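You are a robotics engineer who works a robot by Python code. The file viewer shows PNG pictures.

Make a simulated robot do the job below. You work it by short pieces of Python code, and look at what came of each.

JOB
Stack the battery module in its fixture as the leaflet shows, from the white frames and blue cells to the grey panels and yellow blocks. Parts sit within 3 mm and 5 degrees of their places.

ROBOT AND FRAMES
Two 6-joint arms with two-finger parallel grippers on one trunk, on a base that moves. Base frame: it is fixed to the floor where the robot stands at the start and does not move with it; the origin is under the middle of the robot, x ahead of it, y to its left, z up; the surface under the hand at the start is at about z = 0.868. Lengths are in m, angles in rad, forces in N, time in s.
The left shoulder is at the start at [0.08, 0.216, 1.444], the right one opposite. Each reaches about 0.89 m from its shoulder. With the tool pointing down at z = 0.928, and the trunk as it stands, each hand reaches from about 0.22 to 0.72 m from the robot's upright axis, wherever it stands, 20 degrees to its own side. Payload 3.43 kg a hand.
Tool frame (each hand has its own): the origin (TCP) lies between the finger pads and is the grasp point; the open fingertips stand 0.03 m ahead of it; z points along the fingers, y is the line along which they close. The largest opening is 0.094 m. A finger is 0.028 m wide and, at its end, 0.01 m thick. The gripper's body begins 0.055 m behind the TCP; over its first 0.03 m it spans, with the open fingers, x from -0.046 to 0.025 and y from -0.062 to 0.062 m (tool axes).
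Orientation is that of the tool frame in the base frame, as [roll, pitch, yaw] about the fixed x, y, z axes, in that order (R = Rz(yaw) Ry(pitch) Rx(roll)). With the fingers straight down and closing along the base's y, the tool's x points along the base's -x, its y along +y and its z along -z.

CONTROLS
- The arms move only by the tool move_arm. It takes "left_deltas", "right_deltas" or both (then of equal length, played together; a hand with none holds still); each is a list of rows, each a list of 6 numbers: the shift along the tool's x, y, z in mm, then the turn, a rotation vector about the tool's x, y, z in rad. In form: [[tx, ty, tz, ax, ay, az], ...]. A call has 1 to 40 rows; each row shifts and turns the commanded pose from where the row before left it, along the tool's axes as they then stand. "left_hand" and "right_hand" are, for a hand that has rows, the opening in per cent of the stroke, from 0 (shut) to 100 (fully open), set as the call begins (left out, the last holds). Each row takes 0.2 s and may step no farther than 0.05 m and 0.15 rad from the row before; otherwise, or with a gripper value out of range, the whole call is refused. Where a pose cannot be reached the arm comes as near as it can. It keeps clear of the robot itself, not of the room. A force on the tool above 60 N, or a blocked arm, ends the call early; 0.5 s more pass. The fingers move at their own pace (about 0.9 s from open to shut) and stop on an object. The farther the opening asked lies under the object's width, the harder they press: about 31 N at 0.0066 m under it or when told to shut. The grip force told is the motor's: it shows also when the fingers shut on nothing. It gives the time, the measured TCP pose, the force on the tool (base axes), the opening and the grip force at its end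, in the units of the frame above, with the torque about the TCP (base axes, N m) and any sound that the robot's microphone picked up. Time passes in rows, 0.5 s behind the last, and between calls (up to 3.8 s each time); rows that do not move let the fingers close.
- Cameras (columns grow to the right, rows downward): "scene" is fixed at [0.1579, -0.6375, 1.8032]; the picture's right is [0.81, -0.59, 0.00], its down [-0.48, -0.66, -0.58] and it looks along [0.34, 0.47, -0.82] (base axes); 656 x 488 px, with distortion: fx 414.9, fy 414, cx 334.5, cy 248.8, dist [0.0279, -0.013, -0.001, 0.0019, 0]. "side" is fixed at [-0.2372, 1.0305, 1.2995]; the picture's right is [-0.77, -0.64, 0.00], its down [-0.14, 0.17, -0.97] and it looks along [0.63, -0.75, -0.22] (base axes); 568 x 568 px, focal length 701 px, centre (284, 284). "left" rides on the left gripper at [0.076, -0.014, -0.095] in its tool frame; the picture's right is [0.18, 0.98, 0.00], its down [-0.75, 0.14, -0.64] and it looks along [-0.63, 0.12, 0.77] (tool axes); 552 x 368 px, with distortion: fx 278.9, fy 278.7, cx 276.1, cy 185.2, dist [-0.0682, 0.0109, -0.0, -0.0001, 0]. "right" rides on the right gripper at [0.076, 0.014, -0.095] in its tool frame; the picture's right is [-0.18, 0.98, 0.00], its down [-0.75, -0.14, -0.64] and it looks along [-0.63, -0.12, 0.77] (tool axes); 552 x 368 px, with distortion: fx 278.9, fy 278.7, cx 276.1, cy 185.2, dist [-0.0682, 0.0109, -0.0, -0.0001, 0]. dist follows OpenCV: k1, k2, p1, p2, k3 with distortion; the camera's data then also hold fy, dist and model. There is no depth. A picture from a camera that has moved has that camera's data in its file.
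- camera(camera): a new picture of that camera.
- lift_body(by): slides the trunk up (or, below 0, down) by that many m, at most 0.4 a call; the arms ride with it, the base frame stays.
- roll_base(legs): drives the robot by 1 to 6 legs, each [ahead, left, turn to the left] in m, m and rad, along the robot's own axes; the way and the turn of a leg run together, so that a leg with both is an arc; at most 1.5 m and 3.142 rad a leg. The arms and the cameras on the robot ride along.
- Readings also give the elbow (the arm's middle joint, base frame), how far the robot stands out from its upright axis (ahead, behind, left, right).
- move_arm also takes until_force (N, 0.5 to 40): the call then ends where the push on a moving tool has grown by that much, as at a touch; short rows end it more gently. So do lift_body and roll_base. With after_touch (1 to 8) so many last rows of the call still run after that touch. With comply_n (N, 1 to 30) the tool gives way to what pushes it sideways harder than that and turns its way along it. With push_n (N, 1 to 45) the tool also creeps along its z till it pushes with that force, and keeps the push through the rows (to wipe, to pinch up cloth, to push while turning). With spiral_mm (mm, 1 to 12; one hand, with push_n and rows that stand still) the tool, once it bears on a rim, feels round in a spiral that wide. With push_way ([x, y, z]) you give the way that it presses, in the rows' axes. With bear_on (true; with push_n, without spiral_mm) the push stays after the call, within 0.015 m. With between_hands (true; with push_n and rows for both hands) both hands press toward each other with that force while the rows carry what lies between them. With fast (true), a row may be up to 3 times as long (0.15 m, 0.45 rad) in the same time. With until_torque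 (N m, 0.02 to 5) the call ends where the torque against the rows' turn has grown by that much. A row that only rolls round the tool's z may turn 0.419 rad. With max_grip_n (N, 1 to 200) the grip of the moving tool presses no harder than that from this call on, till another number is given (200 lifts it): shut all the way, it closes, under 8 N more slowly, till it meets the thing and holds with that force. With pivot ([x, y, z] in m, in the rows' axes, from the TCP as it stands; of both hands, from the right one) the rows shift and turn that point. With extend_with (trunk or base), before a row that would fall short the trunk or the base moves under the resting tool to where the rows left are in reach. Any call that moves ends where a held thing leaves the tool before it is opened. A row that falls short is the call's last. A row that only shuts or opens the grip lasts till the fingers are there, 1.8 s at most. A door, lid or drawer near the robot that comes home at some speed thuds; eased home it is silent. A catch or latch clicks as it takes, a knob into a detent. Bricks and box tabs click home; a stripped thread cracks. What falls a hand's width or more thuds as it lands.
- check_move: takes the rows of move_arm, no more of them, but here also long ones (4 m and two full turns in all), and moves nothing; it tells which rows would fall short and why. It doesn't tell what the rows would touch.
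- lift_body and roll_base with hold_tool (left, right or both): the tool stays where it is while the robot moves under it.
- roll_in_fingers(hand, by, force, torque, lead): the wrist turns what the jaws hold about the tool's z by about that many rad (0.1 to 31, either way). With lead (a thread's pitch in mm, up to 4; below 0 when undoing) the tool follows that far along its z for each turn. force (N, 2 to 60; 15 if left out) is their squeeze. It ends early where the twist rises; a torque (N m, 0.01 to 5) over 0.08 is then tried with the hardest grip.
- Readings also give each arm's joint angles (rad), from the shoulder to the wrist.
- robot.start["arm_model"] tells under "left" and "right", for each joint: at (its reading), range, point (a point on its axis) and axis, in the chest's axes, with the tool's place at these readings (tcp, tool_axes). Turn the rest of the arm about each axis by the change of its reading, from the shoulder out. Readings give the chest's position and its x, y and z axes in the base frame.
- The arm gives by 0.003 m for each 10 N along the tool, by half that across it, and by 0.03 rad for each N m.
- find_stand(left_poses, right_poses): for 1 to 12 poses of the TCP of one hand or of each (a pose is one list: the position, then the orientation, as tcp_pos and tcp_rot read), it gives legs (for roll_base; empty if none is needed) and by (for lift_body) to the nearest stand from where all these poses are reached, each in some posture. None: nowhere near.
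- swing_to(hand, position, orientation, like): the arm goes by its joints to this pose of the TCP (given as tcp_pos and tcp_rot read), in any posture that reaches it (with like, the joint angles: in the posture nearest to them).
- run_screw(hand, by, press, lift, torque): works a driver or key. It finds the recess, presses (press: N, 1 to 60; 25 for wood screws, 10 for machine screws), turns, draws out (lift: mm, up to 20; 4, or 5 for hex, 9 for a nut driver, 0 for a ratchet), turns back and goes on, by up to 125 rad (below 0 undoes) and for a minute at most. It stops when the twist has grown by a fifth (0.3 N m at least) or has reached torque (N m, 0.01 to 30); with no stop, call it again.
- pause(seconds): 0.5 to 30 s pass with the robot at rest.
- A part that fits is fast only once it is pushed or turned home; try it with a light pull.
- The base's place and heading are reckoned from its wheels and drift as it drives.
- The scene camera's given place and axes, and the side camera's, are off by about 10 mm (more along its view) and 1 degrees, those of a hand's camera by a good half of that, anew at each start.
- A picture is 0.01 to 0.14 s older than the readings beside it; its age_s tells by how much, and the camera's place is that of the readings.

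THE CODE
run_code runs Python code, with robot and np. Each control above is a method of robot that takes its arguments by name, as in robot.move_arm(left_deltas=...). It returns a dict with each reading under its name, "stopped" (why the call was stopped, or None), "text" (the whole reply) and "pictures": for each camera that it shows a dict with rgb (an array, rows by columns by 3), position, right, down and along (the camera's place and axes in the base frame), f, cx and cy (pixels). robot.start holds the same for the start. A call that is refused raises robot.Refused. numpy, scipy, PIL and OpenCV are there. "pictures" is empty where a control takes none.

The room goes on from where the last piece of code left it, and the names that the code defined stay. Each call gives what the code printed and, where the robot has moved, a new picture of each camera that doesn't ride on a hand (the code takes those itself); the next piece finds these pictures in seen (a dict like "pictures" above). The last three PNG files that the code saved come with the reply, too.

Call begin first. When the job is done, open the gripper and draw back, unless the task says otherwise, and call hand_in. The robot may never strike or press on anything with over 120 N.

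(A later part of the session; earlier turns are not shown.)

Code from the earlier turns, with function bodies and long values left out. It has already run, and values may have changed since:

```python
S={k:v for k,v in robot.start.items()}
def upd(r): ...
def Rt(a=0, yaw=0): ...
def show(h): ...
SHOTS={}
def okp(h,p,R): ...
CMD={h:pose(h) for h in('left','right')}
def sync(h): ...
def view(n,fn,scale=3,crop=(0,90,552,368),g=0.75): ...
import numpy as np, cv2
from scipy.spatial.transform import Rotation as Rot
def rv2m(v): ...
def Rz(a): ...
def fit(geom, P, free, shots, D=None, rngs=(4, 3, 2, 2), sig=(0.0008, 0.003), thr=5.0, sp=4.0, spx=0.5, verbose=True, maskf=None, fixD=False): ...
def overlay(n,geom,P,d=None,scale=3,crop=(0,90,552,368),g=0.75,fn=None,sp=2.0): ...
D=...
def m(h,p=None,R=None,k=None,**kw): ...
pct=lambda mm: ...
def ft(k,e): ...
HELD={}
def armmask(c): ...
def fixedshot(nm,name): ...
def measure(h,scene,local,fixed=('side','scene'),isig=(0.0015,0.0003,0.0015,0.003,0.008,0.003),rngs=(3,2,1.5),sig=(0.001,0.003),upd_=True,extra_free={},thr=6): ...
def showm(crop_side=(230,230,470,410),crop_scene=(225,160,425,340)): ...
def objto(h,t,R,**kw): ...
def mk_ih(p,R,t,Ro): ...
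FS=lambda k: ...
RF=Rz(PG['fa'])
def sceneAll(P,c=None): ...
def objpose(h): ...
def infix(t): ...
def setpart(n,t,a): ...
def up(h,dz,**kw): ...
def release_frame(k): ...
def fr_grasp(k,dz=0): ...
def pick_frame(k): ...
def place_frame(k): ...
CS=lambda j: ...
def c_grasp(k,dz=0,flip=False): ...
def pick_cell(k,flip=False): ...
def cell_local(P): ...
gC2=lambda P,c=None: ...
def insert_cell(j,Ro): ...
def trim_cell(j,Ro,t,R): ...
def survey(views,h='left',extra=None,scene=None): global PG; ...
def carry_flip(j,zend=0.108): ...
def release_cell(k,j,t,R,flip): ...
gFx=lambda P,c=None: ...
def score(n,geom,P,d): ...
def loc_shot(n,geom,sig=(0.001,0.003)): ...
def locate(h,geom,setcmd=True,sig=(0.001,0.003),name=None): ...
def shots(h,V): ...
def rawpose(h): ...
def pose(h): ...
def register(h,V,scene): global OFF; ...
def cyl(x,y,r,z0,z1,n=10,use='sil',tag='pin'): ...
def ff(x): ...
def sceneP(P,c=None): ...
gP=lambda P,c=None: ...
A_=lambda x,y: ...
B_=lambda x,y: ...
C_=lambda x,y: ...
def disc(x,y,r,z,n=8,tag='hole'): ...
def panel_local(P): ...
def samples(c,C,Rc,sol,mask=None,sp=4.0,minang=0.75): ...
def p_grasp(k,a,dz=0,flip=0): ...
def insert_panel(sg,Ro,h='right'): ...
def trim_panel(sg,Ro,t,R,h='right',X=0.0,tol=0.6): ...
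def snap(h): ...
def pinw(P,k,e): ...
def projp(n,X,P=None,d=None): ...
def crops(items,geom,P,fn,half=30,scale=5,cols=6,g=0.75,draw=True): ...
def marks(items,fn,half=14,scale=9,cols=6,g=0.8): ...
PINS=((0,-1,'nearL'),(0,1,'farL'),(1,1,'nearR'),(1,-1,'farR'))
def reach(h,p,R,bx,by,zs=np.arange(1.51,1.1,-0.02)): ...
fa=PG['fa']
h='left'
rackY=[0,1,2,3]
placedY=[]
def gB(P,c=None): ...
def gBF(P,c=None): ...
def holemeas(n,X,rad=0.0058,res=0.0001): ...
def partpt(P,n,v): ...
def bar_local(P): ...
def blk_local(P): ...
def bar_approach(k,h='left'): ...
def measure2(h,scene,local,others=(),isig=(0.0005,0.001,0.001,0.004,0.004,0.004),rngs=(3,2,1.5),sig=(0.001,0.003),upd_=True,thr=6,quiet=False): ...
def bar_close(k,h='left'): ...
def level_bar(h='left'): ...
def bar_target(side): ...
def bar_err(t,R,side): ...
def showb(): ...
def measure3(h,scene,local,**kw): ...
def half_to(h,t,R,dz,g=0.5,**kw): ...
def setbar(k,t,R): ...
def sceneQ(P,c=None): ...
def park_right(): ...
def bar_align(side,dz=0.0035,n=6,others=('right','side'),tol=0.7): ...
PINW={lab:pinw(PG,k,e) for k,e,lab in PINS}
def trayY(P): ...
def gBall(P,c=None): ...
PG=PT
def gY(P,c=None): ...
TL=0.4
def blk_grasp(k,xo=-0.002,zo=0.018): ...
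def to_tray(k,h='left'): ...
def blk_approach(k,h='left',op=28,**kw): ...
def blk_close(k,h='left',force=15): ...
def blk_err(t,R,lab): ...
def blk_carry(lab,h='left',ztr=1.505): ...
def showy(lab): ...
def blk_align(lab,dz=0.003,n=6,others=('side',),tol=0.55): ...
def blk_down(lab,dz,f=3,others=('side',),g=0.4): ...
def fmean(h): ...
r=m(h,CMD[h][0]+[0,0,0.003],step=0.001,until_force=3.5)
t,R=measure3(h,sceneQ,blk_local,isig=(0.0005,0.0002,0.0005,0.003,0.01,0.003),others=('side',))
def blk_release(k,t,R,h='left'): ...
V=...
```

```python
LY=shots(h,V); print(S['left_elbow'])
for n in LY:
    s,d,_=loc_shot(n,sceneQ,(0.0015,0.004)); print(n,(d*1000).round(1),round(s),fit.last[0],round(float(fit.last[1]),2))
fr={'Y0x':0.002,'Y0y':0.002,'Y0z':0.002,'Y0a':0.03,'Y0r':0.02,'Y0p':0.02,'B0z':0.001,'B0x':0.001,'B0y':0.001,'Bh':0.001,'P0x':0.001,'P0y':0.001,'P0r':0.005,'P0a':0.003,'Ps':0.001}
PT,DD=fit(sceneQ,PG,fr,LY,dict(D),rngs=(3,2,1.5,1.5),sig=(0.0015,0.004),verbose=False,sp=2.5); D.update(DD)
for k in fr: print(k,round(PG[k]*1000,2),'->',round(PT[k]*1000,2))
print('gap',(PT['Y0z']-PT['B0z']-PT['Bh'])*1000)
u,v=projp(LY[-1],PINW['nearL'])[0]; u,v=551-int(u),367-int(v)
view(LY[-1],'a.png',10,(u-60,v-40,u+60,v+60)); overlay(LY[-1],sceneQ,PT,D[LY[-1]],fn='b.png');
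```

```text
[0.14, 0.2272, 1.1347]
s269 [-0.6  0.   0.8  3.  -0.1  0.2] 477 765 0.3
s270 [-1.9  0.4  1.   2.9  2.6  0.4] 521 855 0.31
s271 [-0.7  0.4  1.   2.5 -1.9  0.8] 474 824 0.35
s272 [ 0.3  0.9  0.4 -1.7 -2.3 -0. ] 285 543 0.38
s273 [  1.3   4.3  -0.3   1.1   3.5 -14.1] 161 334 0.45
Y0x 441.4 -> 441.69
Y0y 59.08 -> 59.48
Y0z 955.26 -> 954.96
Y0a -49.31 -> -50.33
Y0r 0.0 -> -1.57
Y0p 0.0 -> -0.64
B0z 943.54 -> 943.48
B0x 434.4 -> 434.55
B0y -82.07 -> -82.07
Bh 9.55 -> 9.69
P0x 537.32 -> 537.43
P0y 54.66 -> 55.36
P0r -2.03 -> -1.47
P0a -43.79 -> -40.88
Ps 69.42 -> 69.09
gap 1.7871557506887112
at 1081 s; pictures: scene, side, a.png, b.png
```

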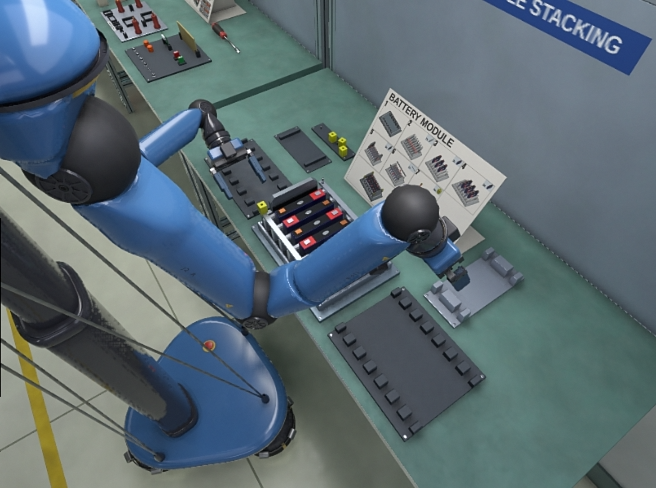

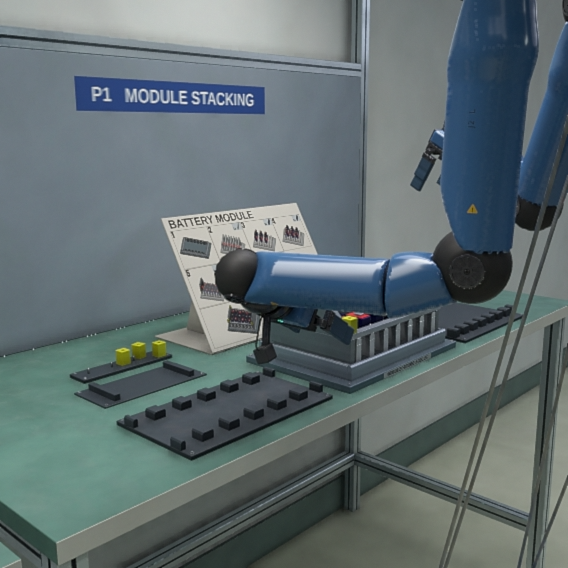

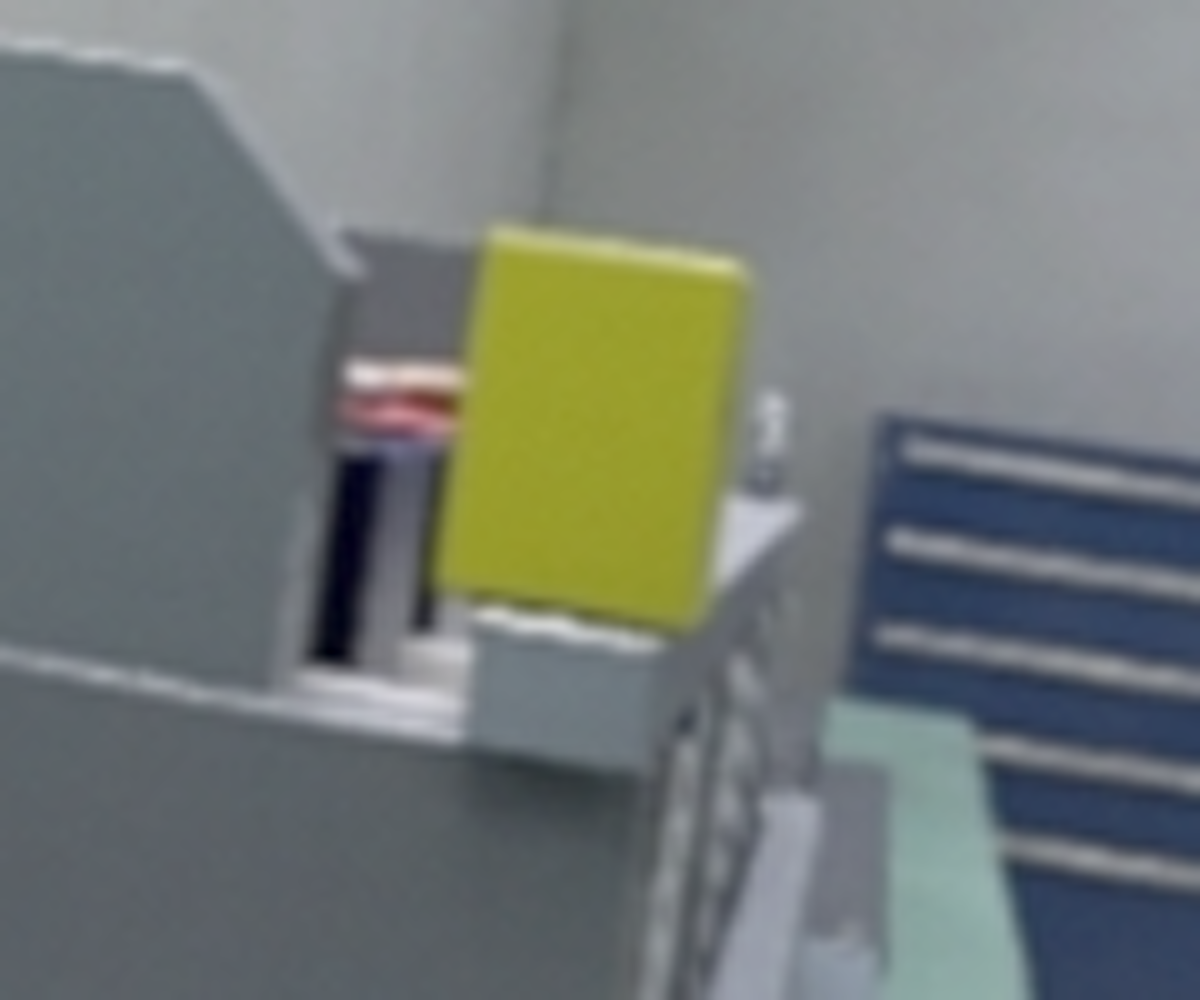

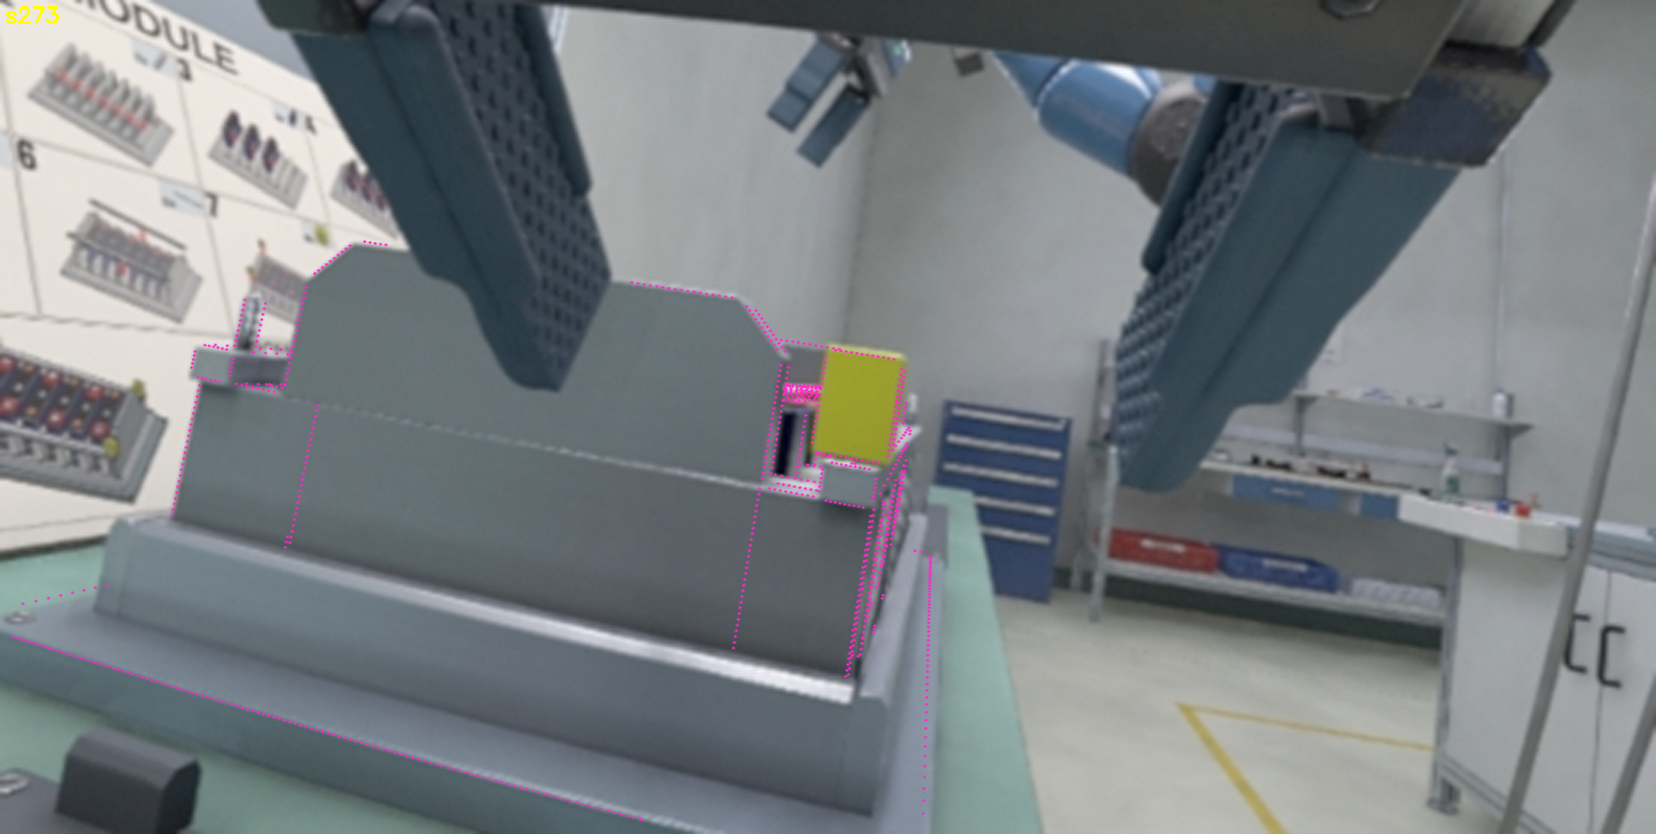

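```python
for k in fr:
    if k[0] in 'Y' or k in('B0x','B0y','P0x','P0y','P0a'): PG[k]=PT[k]
PG['Bh']=0.0098
m(h,[0.44,0.13,1.04],Rt(0.7,-1.5)); m(h,[0.445,0.08,1.04],Rt(0.1,-0.5),grip=0,max_grip_n=10)
Rv=Rt(0,fa); top=partpt(PG,'Y0',[0,0,PG['Yh']])
m(h,top+[0,0,0.042],Rv); sync(h); _,s=locate(h,sceneQ,sig=(0.0015,0.004))
m(h,top+[0,0,0.034],Rv,step=0.004); _,s=locate(h,sceneQ); print((CMD[h][0]-top)*1000)
r=m(h,top+[0,0,0.026],Rv,step=0.002,until_force=4); show(h); _,s=locate(h,sceneQ); print((CMD[h][0]-top)*1000)
overlay(s,sceneQ,PG,D[s],fn='a.png');
```

```text
s274 loc d [ 1.2  0.1  0.2  5.2  1.4 -0.1] vs reading [1.2 0.1 0.2] n,med,score 799 0.21 536
  s275 loc d [-0.4 -1.   1.3  2.2  6.4  2.5] vs reading [-0.3  0.3  1.1] n,med,score 777 0.21 519
[-0.3795 -0.9746 35.3054]
STOPPED: stopped in row 5 (left hand): the force on the tool changed by as much as was asked; the commanded pose now lies on the row's line, as far along as the tool got
left p [0.4416 0.059  1.0129] rv(deg) [-0.32 -0.16 -2.82] F [-0.7, -0.2, 0.3] T [0.01, -0.01, 0.01] gap 0.0 gf 18.1 t 1090.8
  s276 loc d [ 0.1  0.3  0.   3.3  3.3 -0.4] vs reading [0.1 0.3 0. ] n,med,score 759 0.2 506
[-0.0304 -0.179  31.1198]
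at 1091 s; pictures: scene, side, a.png
```

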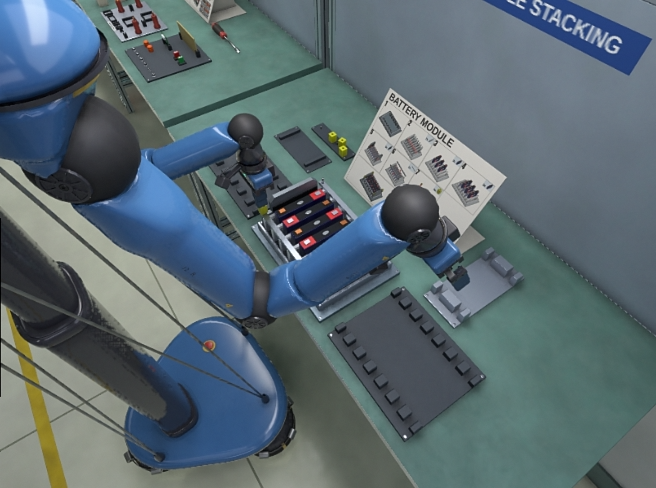

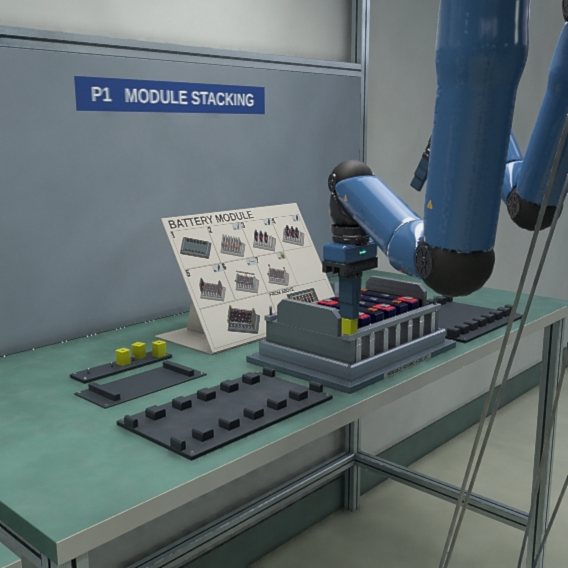

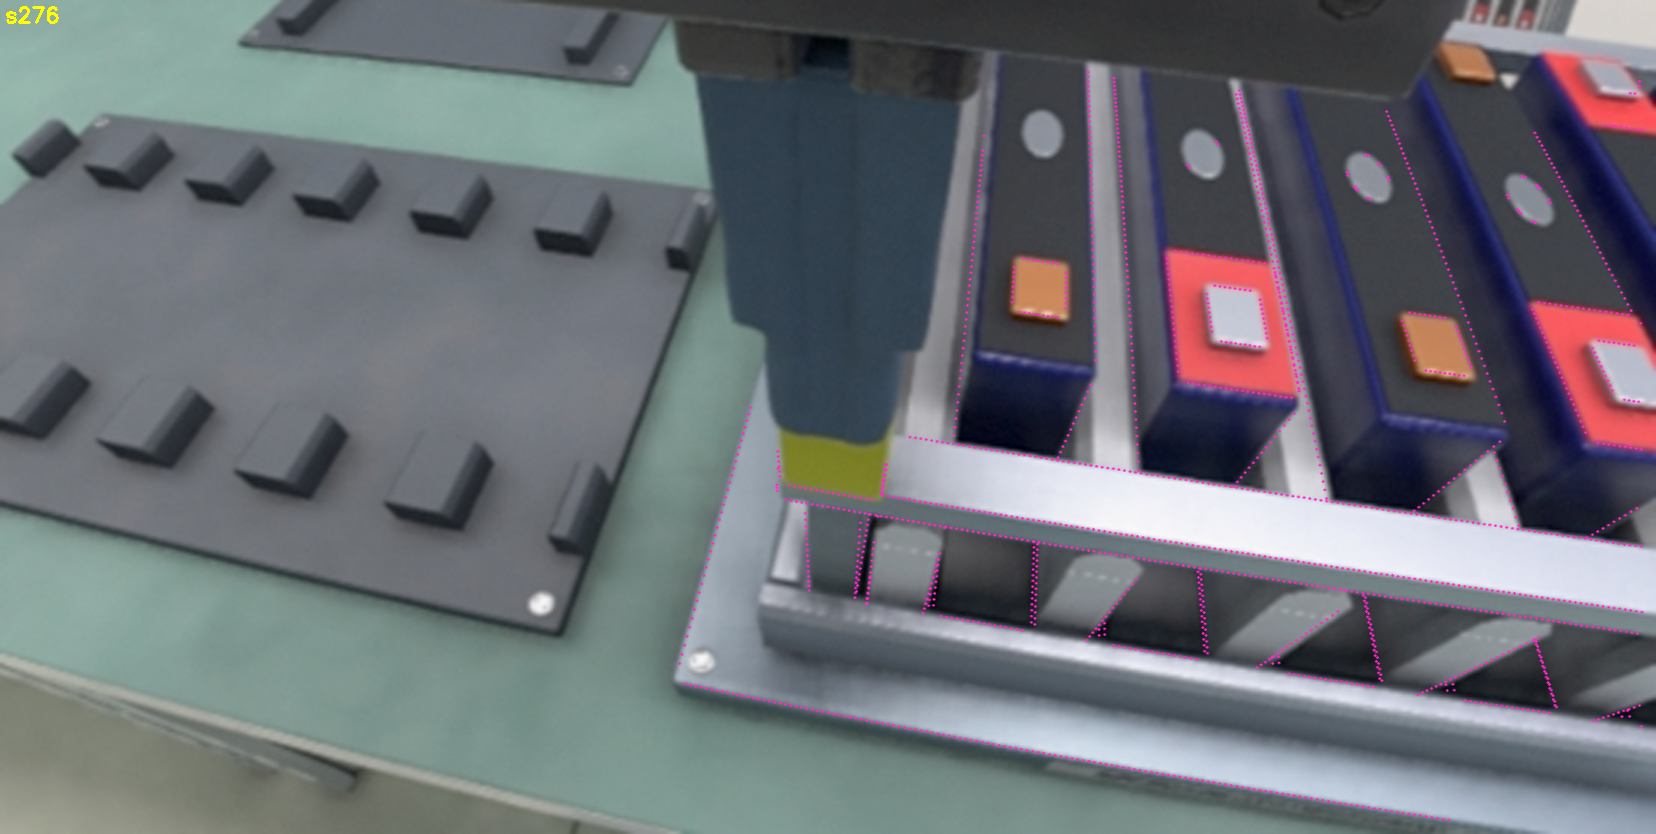

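```python
z0=CMD[h][0][2]
r=m(h,CMD[h][0]+[0,0,-0.010],step=0.001,until_force=22); show(h); print(fmean(h)); _,s=locate(h,sceneQ); print((CMD[h][0]-top)*1000,(CMD[h][0][2]-z0)*1000)
overlay(s,sceneQ,PG,D[s],fn='a.png');
```

```text
STOPPED: stopped in row 15 (left hand): the force on the tool changed by as much as was asked; the commanded pose now lies on the row's line, as far along as the tool got
left p [0.4424 0.0597 1.0121] rv(deg) [-0.39 -0.39 -2.65] F [0.3, -0.5, 0.7] T [0.0, 0.01, 0.0] gap 0.0 gf 17.9 t 1094.2
[-0.07 -0.11  0.94]
  s277 loc d [ 0.1 -0.5  0.8  3.9  3.6 -0. ] vs reading [ 0.2 -0.6  0.8] n,med,score 761 0.19 506
[ 0.826  -0.2806 31.1289] 0.00909056434461597
at 1095 s; pictures: scene, side, a.png
```

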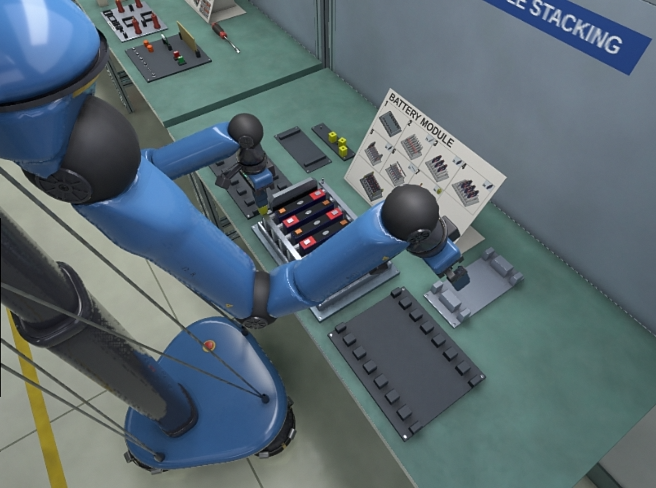

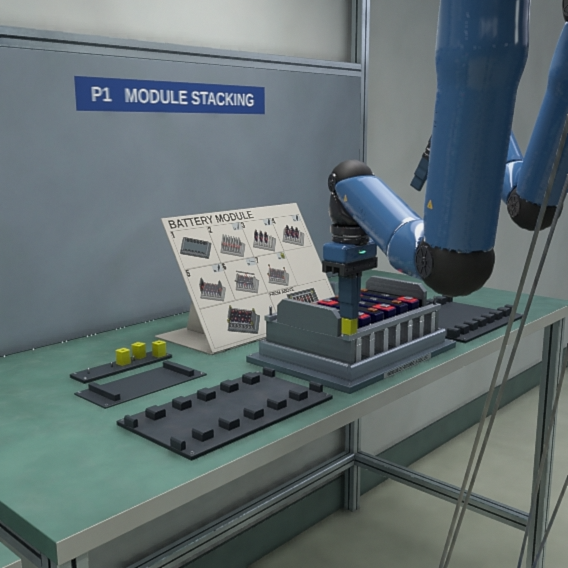

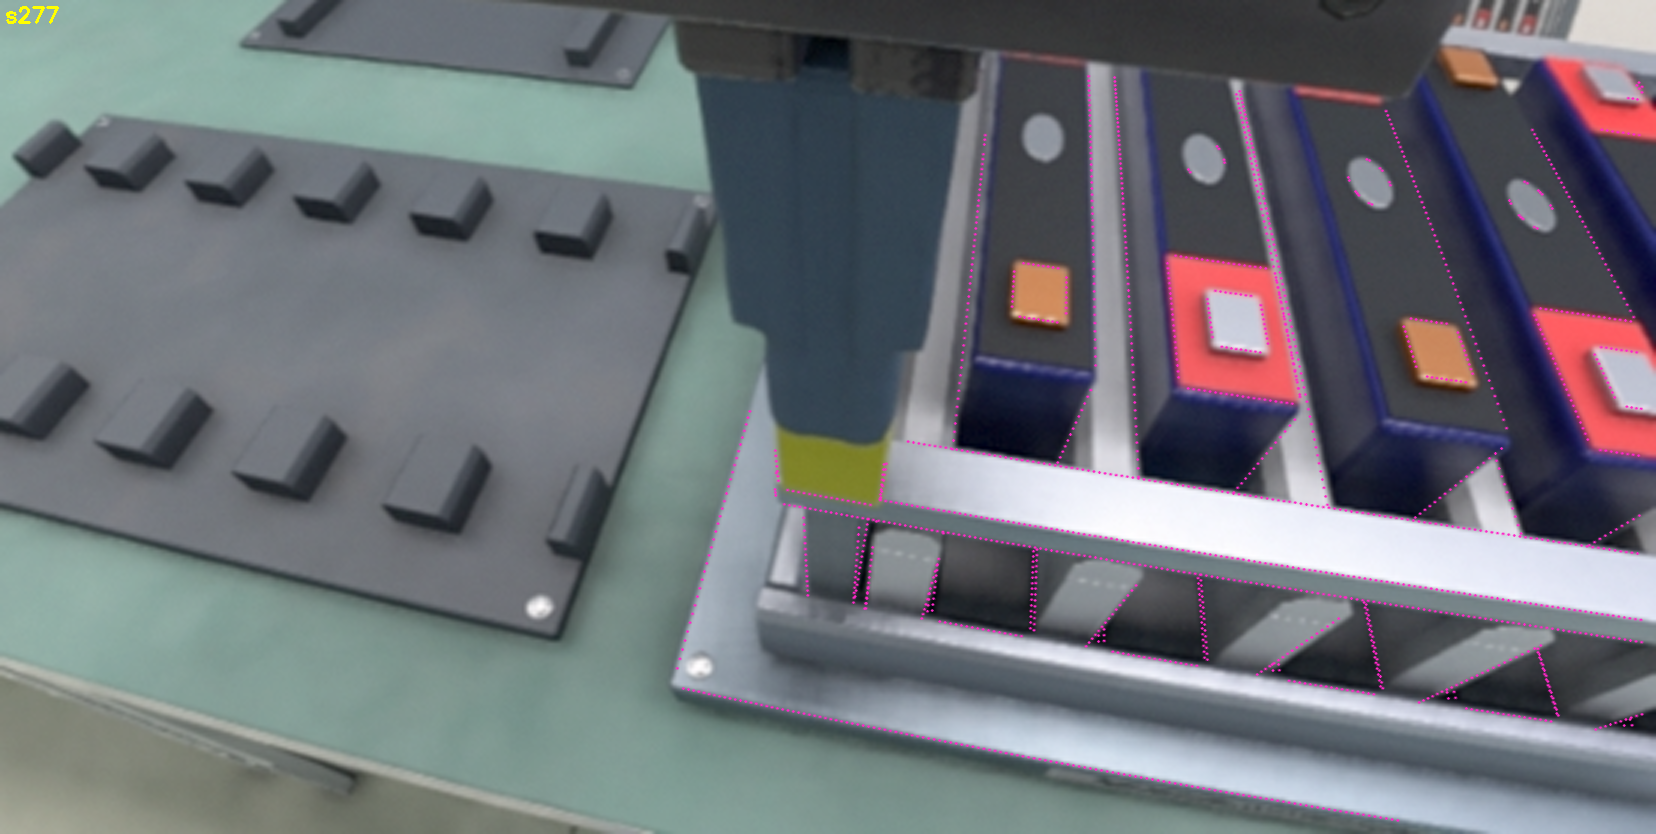

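```python
up(h,0.02,step=0.006); m(h,[0.47,0.09,1.06],Rt(TL,0),grip=pct(30)); to_tray(1)
p,Rg,s=blk_approach(1,op=27); overlay(s,gY,PG,D[s],fn='a.png');
```

```text
trunk [-0.682, 0.158] None
  s278 loc d [ 0.4 -0.6  0.7  3.   1.   1.2] vs reading [ 0.4 -0.6  0.7] n,med,score 360 0.16 252
  s279 loc d [ 0.4  1.2 -0.9  5.2 -0.7 -0.4] vs reading [-0.  -0.6  0.5] n,med,score 380 0.18 259
err [ 0.4  1.2 21.1]
  s280 loc d [-0.6 -1.2  0.2 -0.7  1.2  1. ] vs reading [-0.8 -0.3  0.4] n,med,score 371 0.22 220
err [-0.6 -1.2  0.2] [-0.7  1.2  1. ]
at 1111 s; pictures: scene, side, a.png
```

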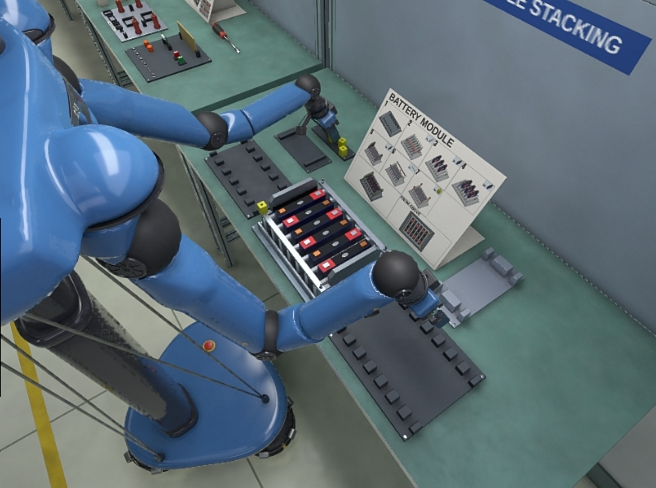

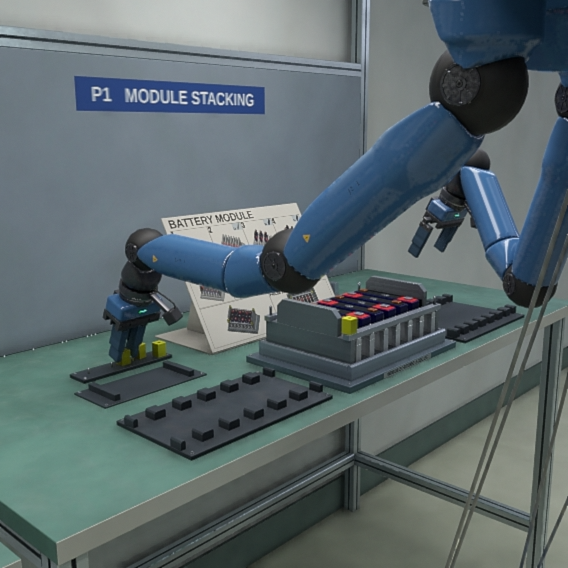

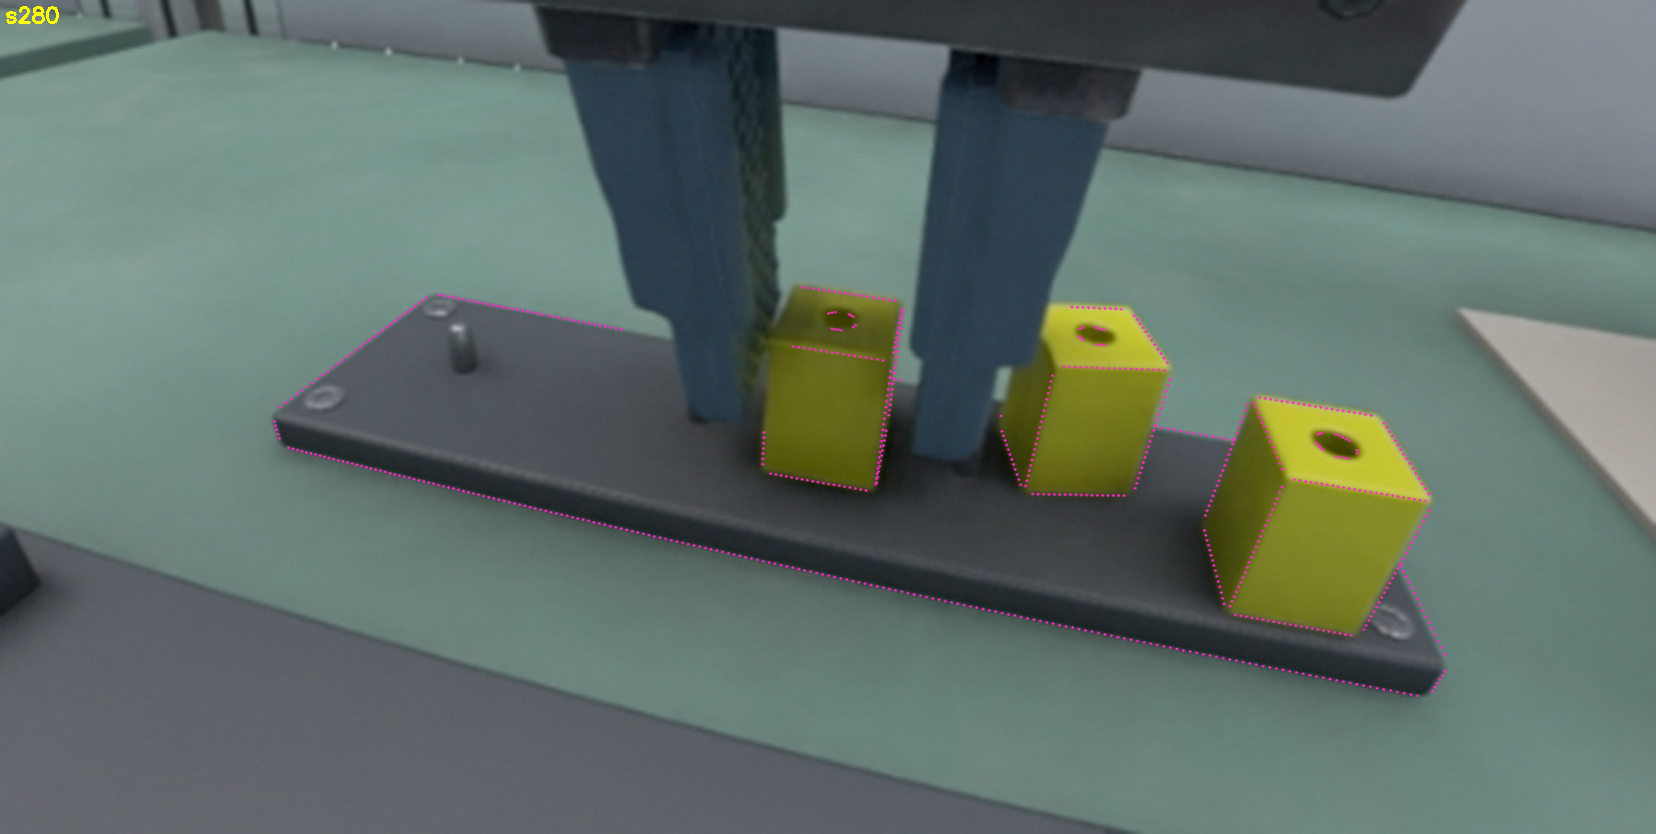

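```python
def blk_close(k,h='left',force=15):
    n=f'Y{k}'; p,Rg=CMD[h]; t=partpt(PG,n,[0,0,PG['Yh']]); ey=Rg[:,1]@(t-p)
    if abs(ey)>0.0008: m(h,p+Rg[:,1]*ey*0.7); locate(h,gY)
    m(h,grip=0,hold=7,max_grip_n=force); show(h)
    p,R=CMD[h]; HELD[h]=mk_ih(p,R,partpt(PG,n,[0,0,0]),Rz(PG[n+'a'])); rackY.remove(k)
    t,R=measure2(h,gY,blk_local,isig=(0.0004,0.0005,0.0002,0.003,0.002,0.003)); print(t,HELD[h][0]*1000)
    up(h,0.035,step=0.006); show(h)
    t,R=measure3(h,gY,blk_local,isig=(0.0003,0.0003,0.0002,0.002,0.002,0.002),others=('side',)); print(t,HELD[h][0]*1000,Rot.from_matrix(R).as_rotvec()*1000)
PINW={lab:pinw(PG,k,e) for k,e,lab in PINS}; print({k:infix(v).round(1) for k,v in PINW.items()})
blk_close(1)
t,R=blk_carry('farL'); showy('farL')
```

```text
{'nearL': array([-94.9, 141.4,  97.2]), 'farL': array([ 96.7, 141.8,  97.2]), 'nearR': array([ -95.2, -142. ,   97.2]), 'farR': array([  96.4, -142.2,   97.2])}
  s281 loc d [ 0.9  0.1 -0.3  0.4  0.6  0.7] vs reading [ 0.9 -1.7  0.5] n,med,score 373 0.21 232
left p [0.815  0.2621 0.9102] rv(deg) [ -0.57 -22.75  -0.23] F [0.3, -0.7, 0.4] T [0.01, 0.01, -0.02] gap 0.0197 gf 15.7 t 1114.6
  s282 d [-0.5  0.1  0.1  0.4  1.   0.3] ih [ 0.5  0.2  0.3  0.3  0.3 -0.2] vs read [ 0.9 -1.7  0.6] n,med 471 0.18
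[0.825  0.2606 0.8685] [ 8.0514  0.2054 42.4863]
left p [0.8154 0.261  0.9436] rv(deg) [ -0.57 -22.75  -0.23] F [0.2, 0.2, -0.2] T [-0.01, 0.03, 0.03] gap 0.0197 gf 15.4 t 1116.7
  s284 d [-0.   0.1  0.  -1.2 -0.6 -1. ] ih [ 0.1  0.1  0.   0.1  0.6 -0.1] vs read [-0.2 -0.2  1.4] n,med 597 0.17
[0.8243 0.2609 0.9028] [ 7.9904  0.2818 42.4705] [-2.4643  0.6809 -2.269 ]
trunk [-0.835, 0.005] None
  s286 d [ 0.3 -0.   0.2 -0.3  3.9 -0.6] ih [-0.  -0.  -0.   0.1  0.5 -0.1] vs read [0.  1.3 1.6] n,med 1082 0.26
     hole - pin top [ 1.43 -0.57 49.18] rot [ -0.  10. -12.]
   prelocate shift [ 2.  -0.1 -0.5]
  s288 d [ 0.2 -0.  -0.1  0.3  1.4 -0.2] ih [ 0.  -0.   0.1  0.2  0.5 -0.1] vs read [-0.2  1.6  1.1] n,med 1525 0.3
     hole - pin top [2.15 0.15 9.46] rot [ 5.  2. -2.]
at 1127 s; pictures: scene, side, a.png, b.png
```

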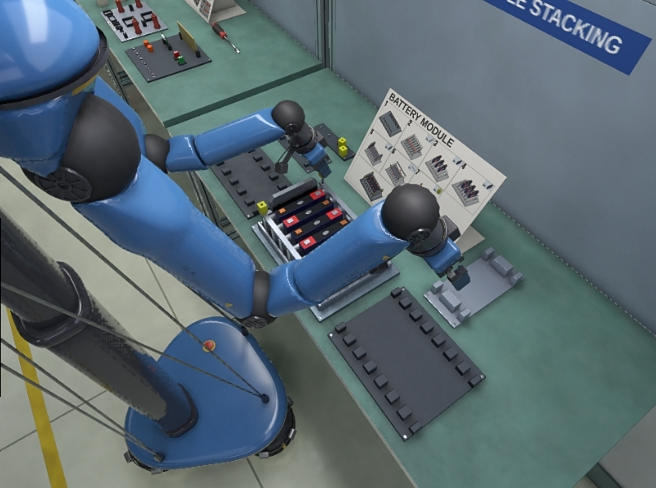

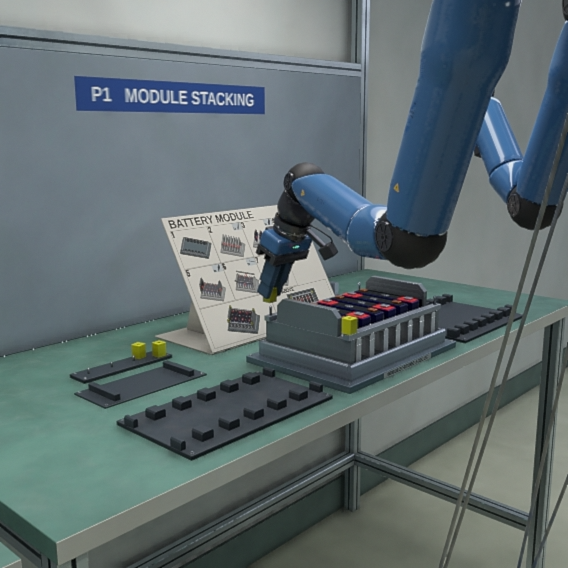

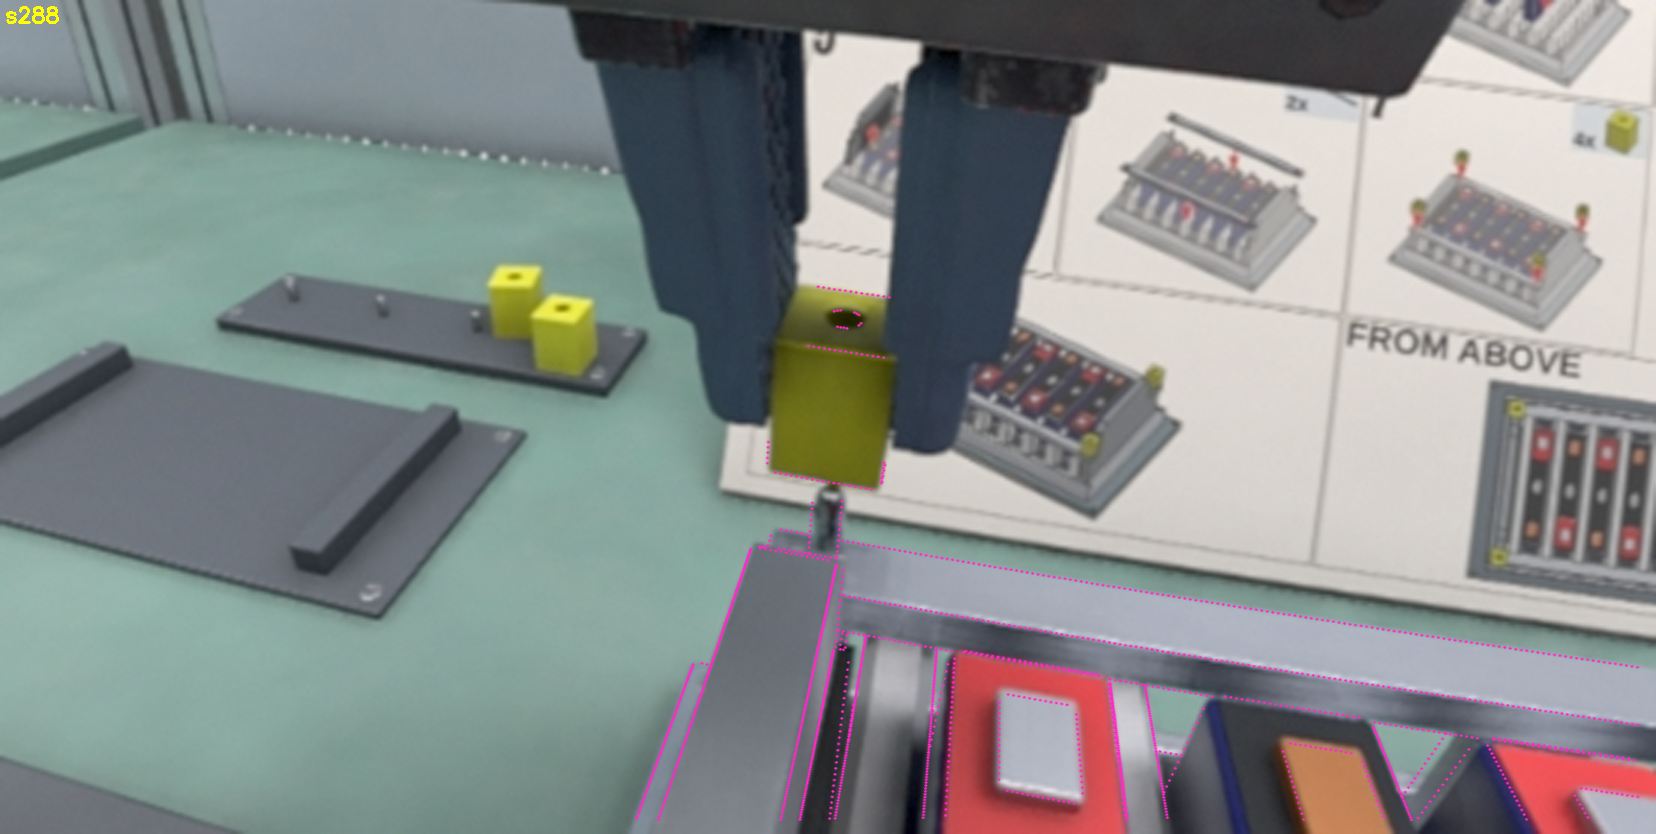

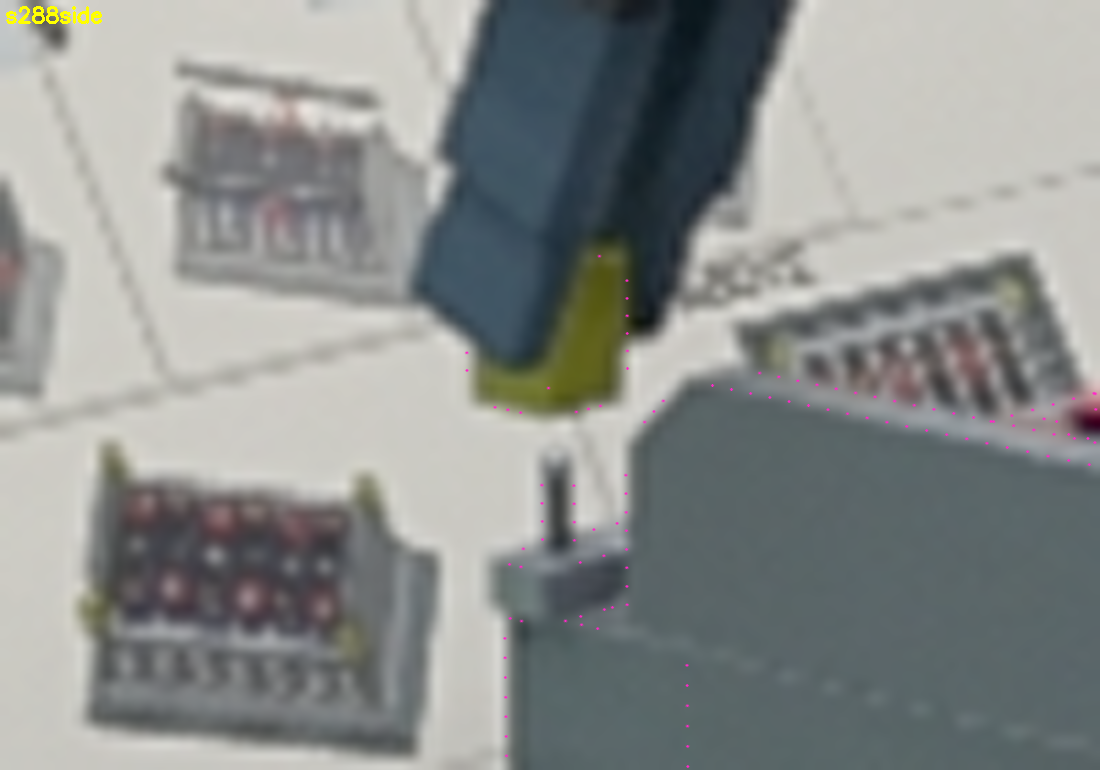

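```python
ns=['s286','s288']
for n in ns:
    c=dict(SHOTS[n]); c.pop('link',None); c.pop('sig',None); c['bp']=c['est']; SHOTS[n+'x']=c; D[n+'x']=np.zeros(6)
PT,DD=fit(sceneQ,PG,{'P0x':0.0005,'P0y':0.001,'P0a':0.004},[n+'x' for n in ns]+LY[:4],dict(D),rngs=(2,1.5,1.5),sig=(0.0015,0.004),verbose=False,sp=2.5); D.update(DD)
print({lab:infix(pinw(PT,k,e)).round(2) for k,e,lab in PINS})
marks([(n+'x',pinw(P_,0,1),l,0.0028) for n in ns for P_,l in((PG,'old'),(PT,'new'))],'a.png',cols=4,scale=12)
```

```text
{'nearL': array([-94.8, 141.4,  97.2]), 'farL': array([ 96.8, 141.3,  97.2]), 'nearR': array([ -95.2, -142. ,   97.2]), 'farR': array([  96.4, -142.2,   97.2])}
at 1127 s; pictures: a.png
```

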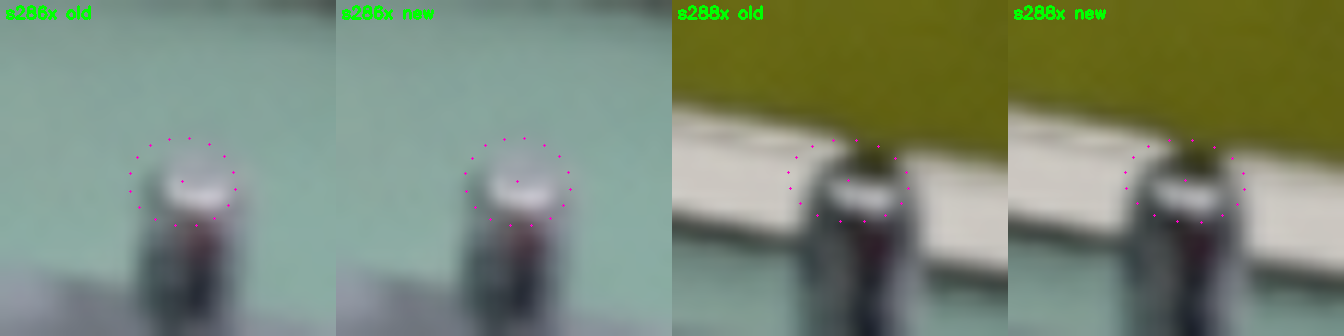

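```python
PG=PT; PINW={lab:pinw(PG,k,e) for k,e,lab in PINS}
t,R=blk_align('farL'); t,R,st=blk_down('farL',-0.010,f=4)
```

```text
prelocate shift [-0.  -2.1 -0.2]
  s290 d [ 0.1 -0.   0.1  1.5  2.4  1.9] ih [-0.1 -0.   0.   0.2  0.3 -0.1] vs read [0.2 0.8 0.1] n,med 1550 0.27
     hole - pin top [ 0.24 -1.54  2.82] rot [ 8.  5. 15.]
  s292 d [ 0.3  0.  -0.2 -0.8  2.6 -0.6] ih [-0.   0.   0.   0.2  0.4 -0.1] vs read [0.3 0.7 0.7] n,med 1604 0.31
     hole - pin top [-0.26 -0.4   3.64] rot [-1.  7.  4.]
left p [0.6239 0.0506 1.0075] rv(deg) [ -0.81 -23.71  -2.18] F [0.3, -0.1, -0.6] T [-0.03, -0.01, 0.01] gap 0.0197 gf 15.3 t 1131.0
  s294 d [-0.1  0.   0.  -0.  -2.  -0.1] ih [-0.1  0.1 -0.   0.3 18.1 -0.2] vs read [-0.8  0.9  0.1] n,med 1625 0.29
     hole - pin top [-0.73  0.33 -5.72] rot [1. 8. 5.]
at 1131 s; pictures: scene, side
```

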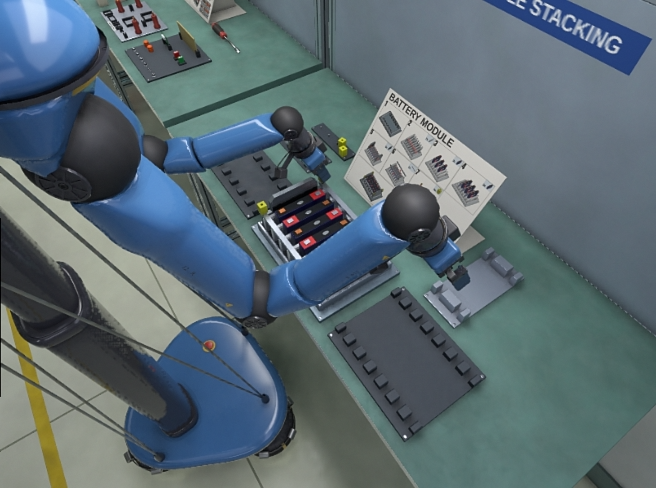

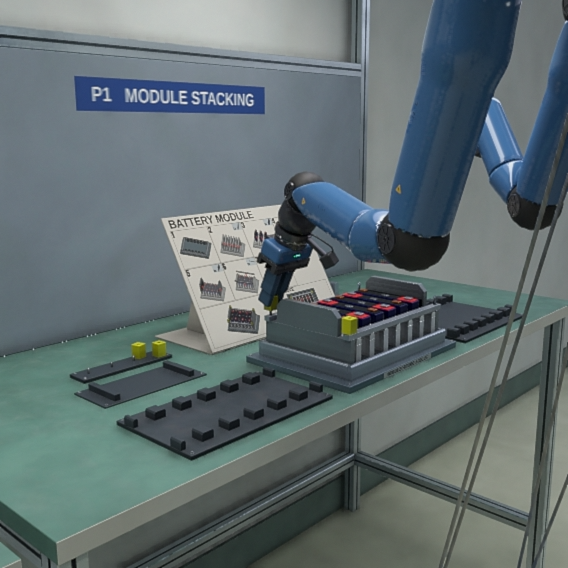

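```python
HELD[h]=(HELD[h][0],HELD[h][1]@rv2m([0,-0.018,0]))
def blk_down(lab,dz,f=3,others=('side',),g=0.4):
    r=half_to(h,PINW[lab],RF,dz,g=g,step=0.002,until_force=f); show(h)
    t,R=measure3(h,sceneQ,blk_local,isig=(0.0004,0.0002,0.0004,0.002,0.004,0.002),others=others); e=blk_err(t,R,lab); return t,R,r['stopped']
t,R,st=blk_down('farL',-0.016,f=12,g=0.4); print('gap to bar',(t[2]-(PG['B0z']+PG['Bh']))*1000); showy('farL')
```

```text
>> heard: snap
STOPPED: stopped in row 11 (left hand): the force on the tool changed by as much as was asked; the commanded pose now lies on the row's line, as far along as the tool got
left p [0.6245 0.0513 0.9967] rv(deg) [ -1.01 -23.82  -2.33] F [-0.9, -1.3, 1.9] T [-0.06, 0.04, -0.01] gap 0.0197 gf 15.5 t 1133.7
  s296 d [-0.   0.   0.   0.5  0.5  0.6] ih [-0.1  0.1  0.1  0.1  0.1 -0.2] vs read [-0.8  0.2  0.4] n,med 1646 0.32
     hole - pin top [ -0.12   0.42 -16.12] rot [ -0. -14.   3.]
gap to bar 1.801462499759543
at 1134 s; pictures: scene, side, a.png, b.png
```

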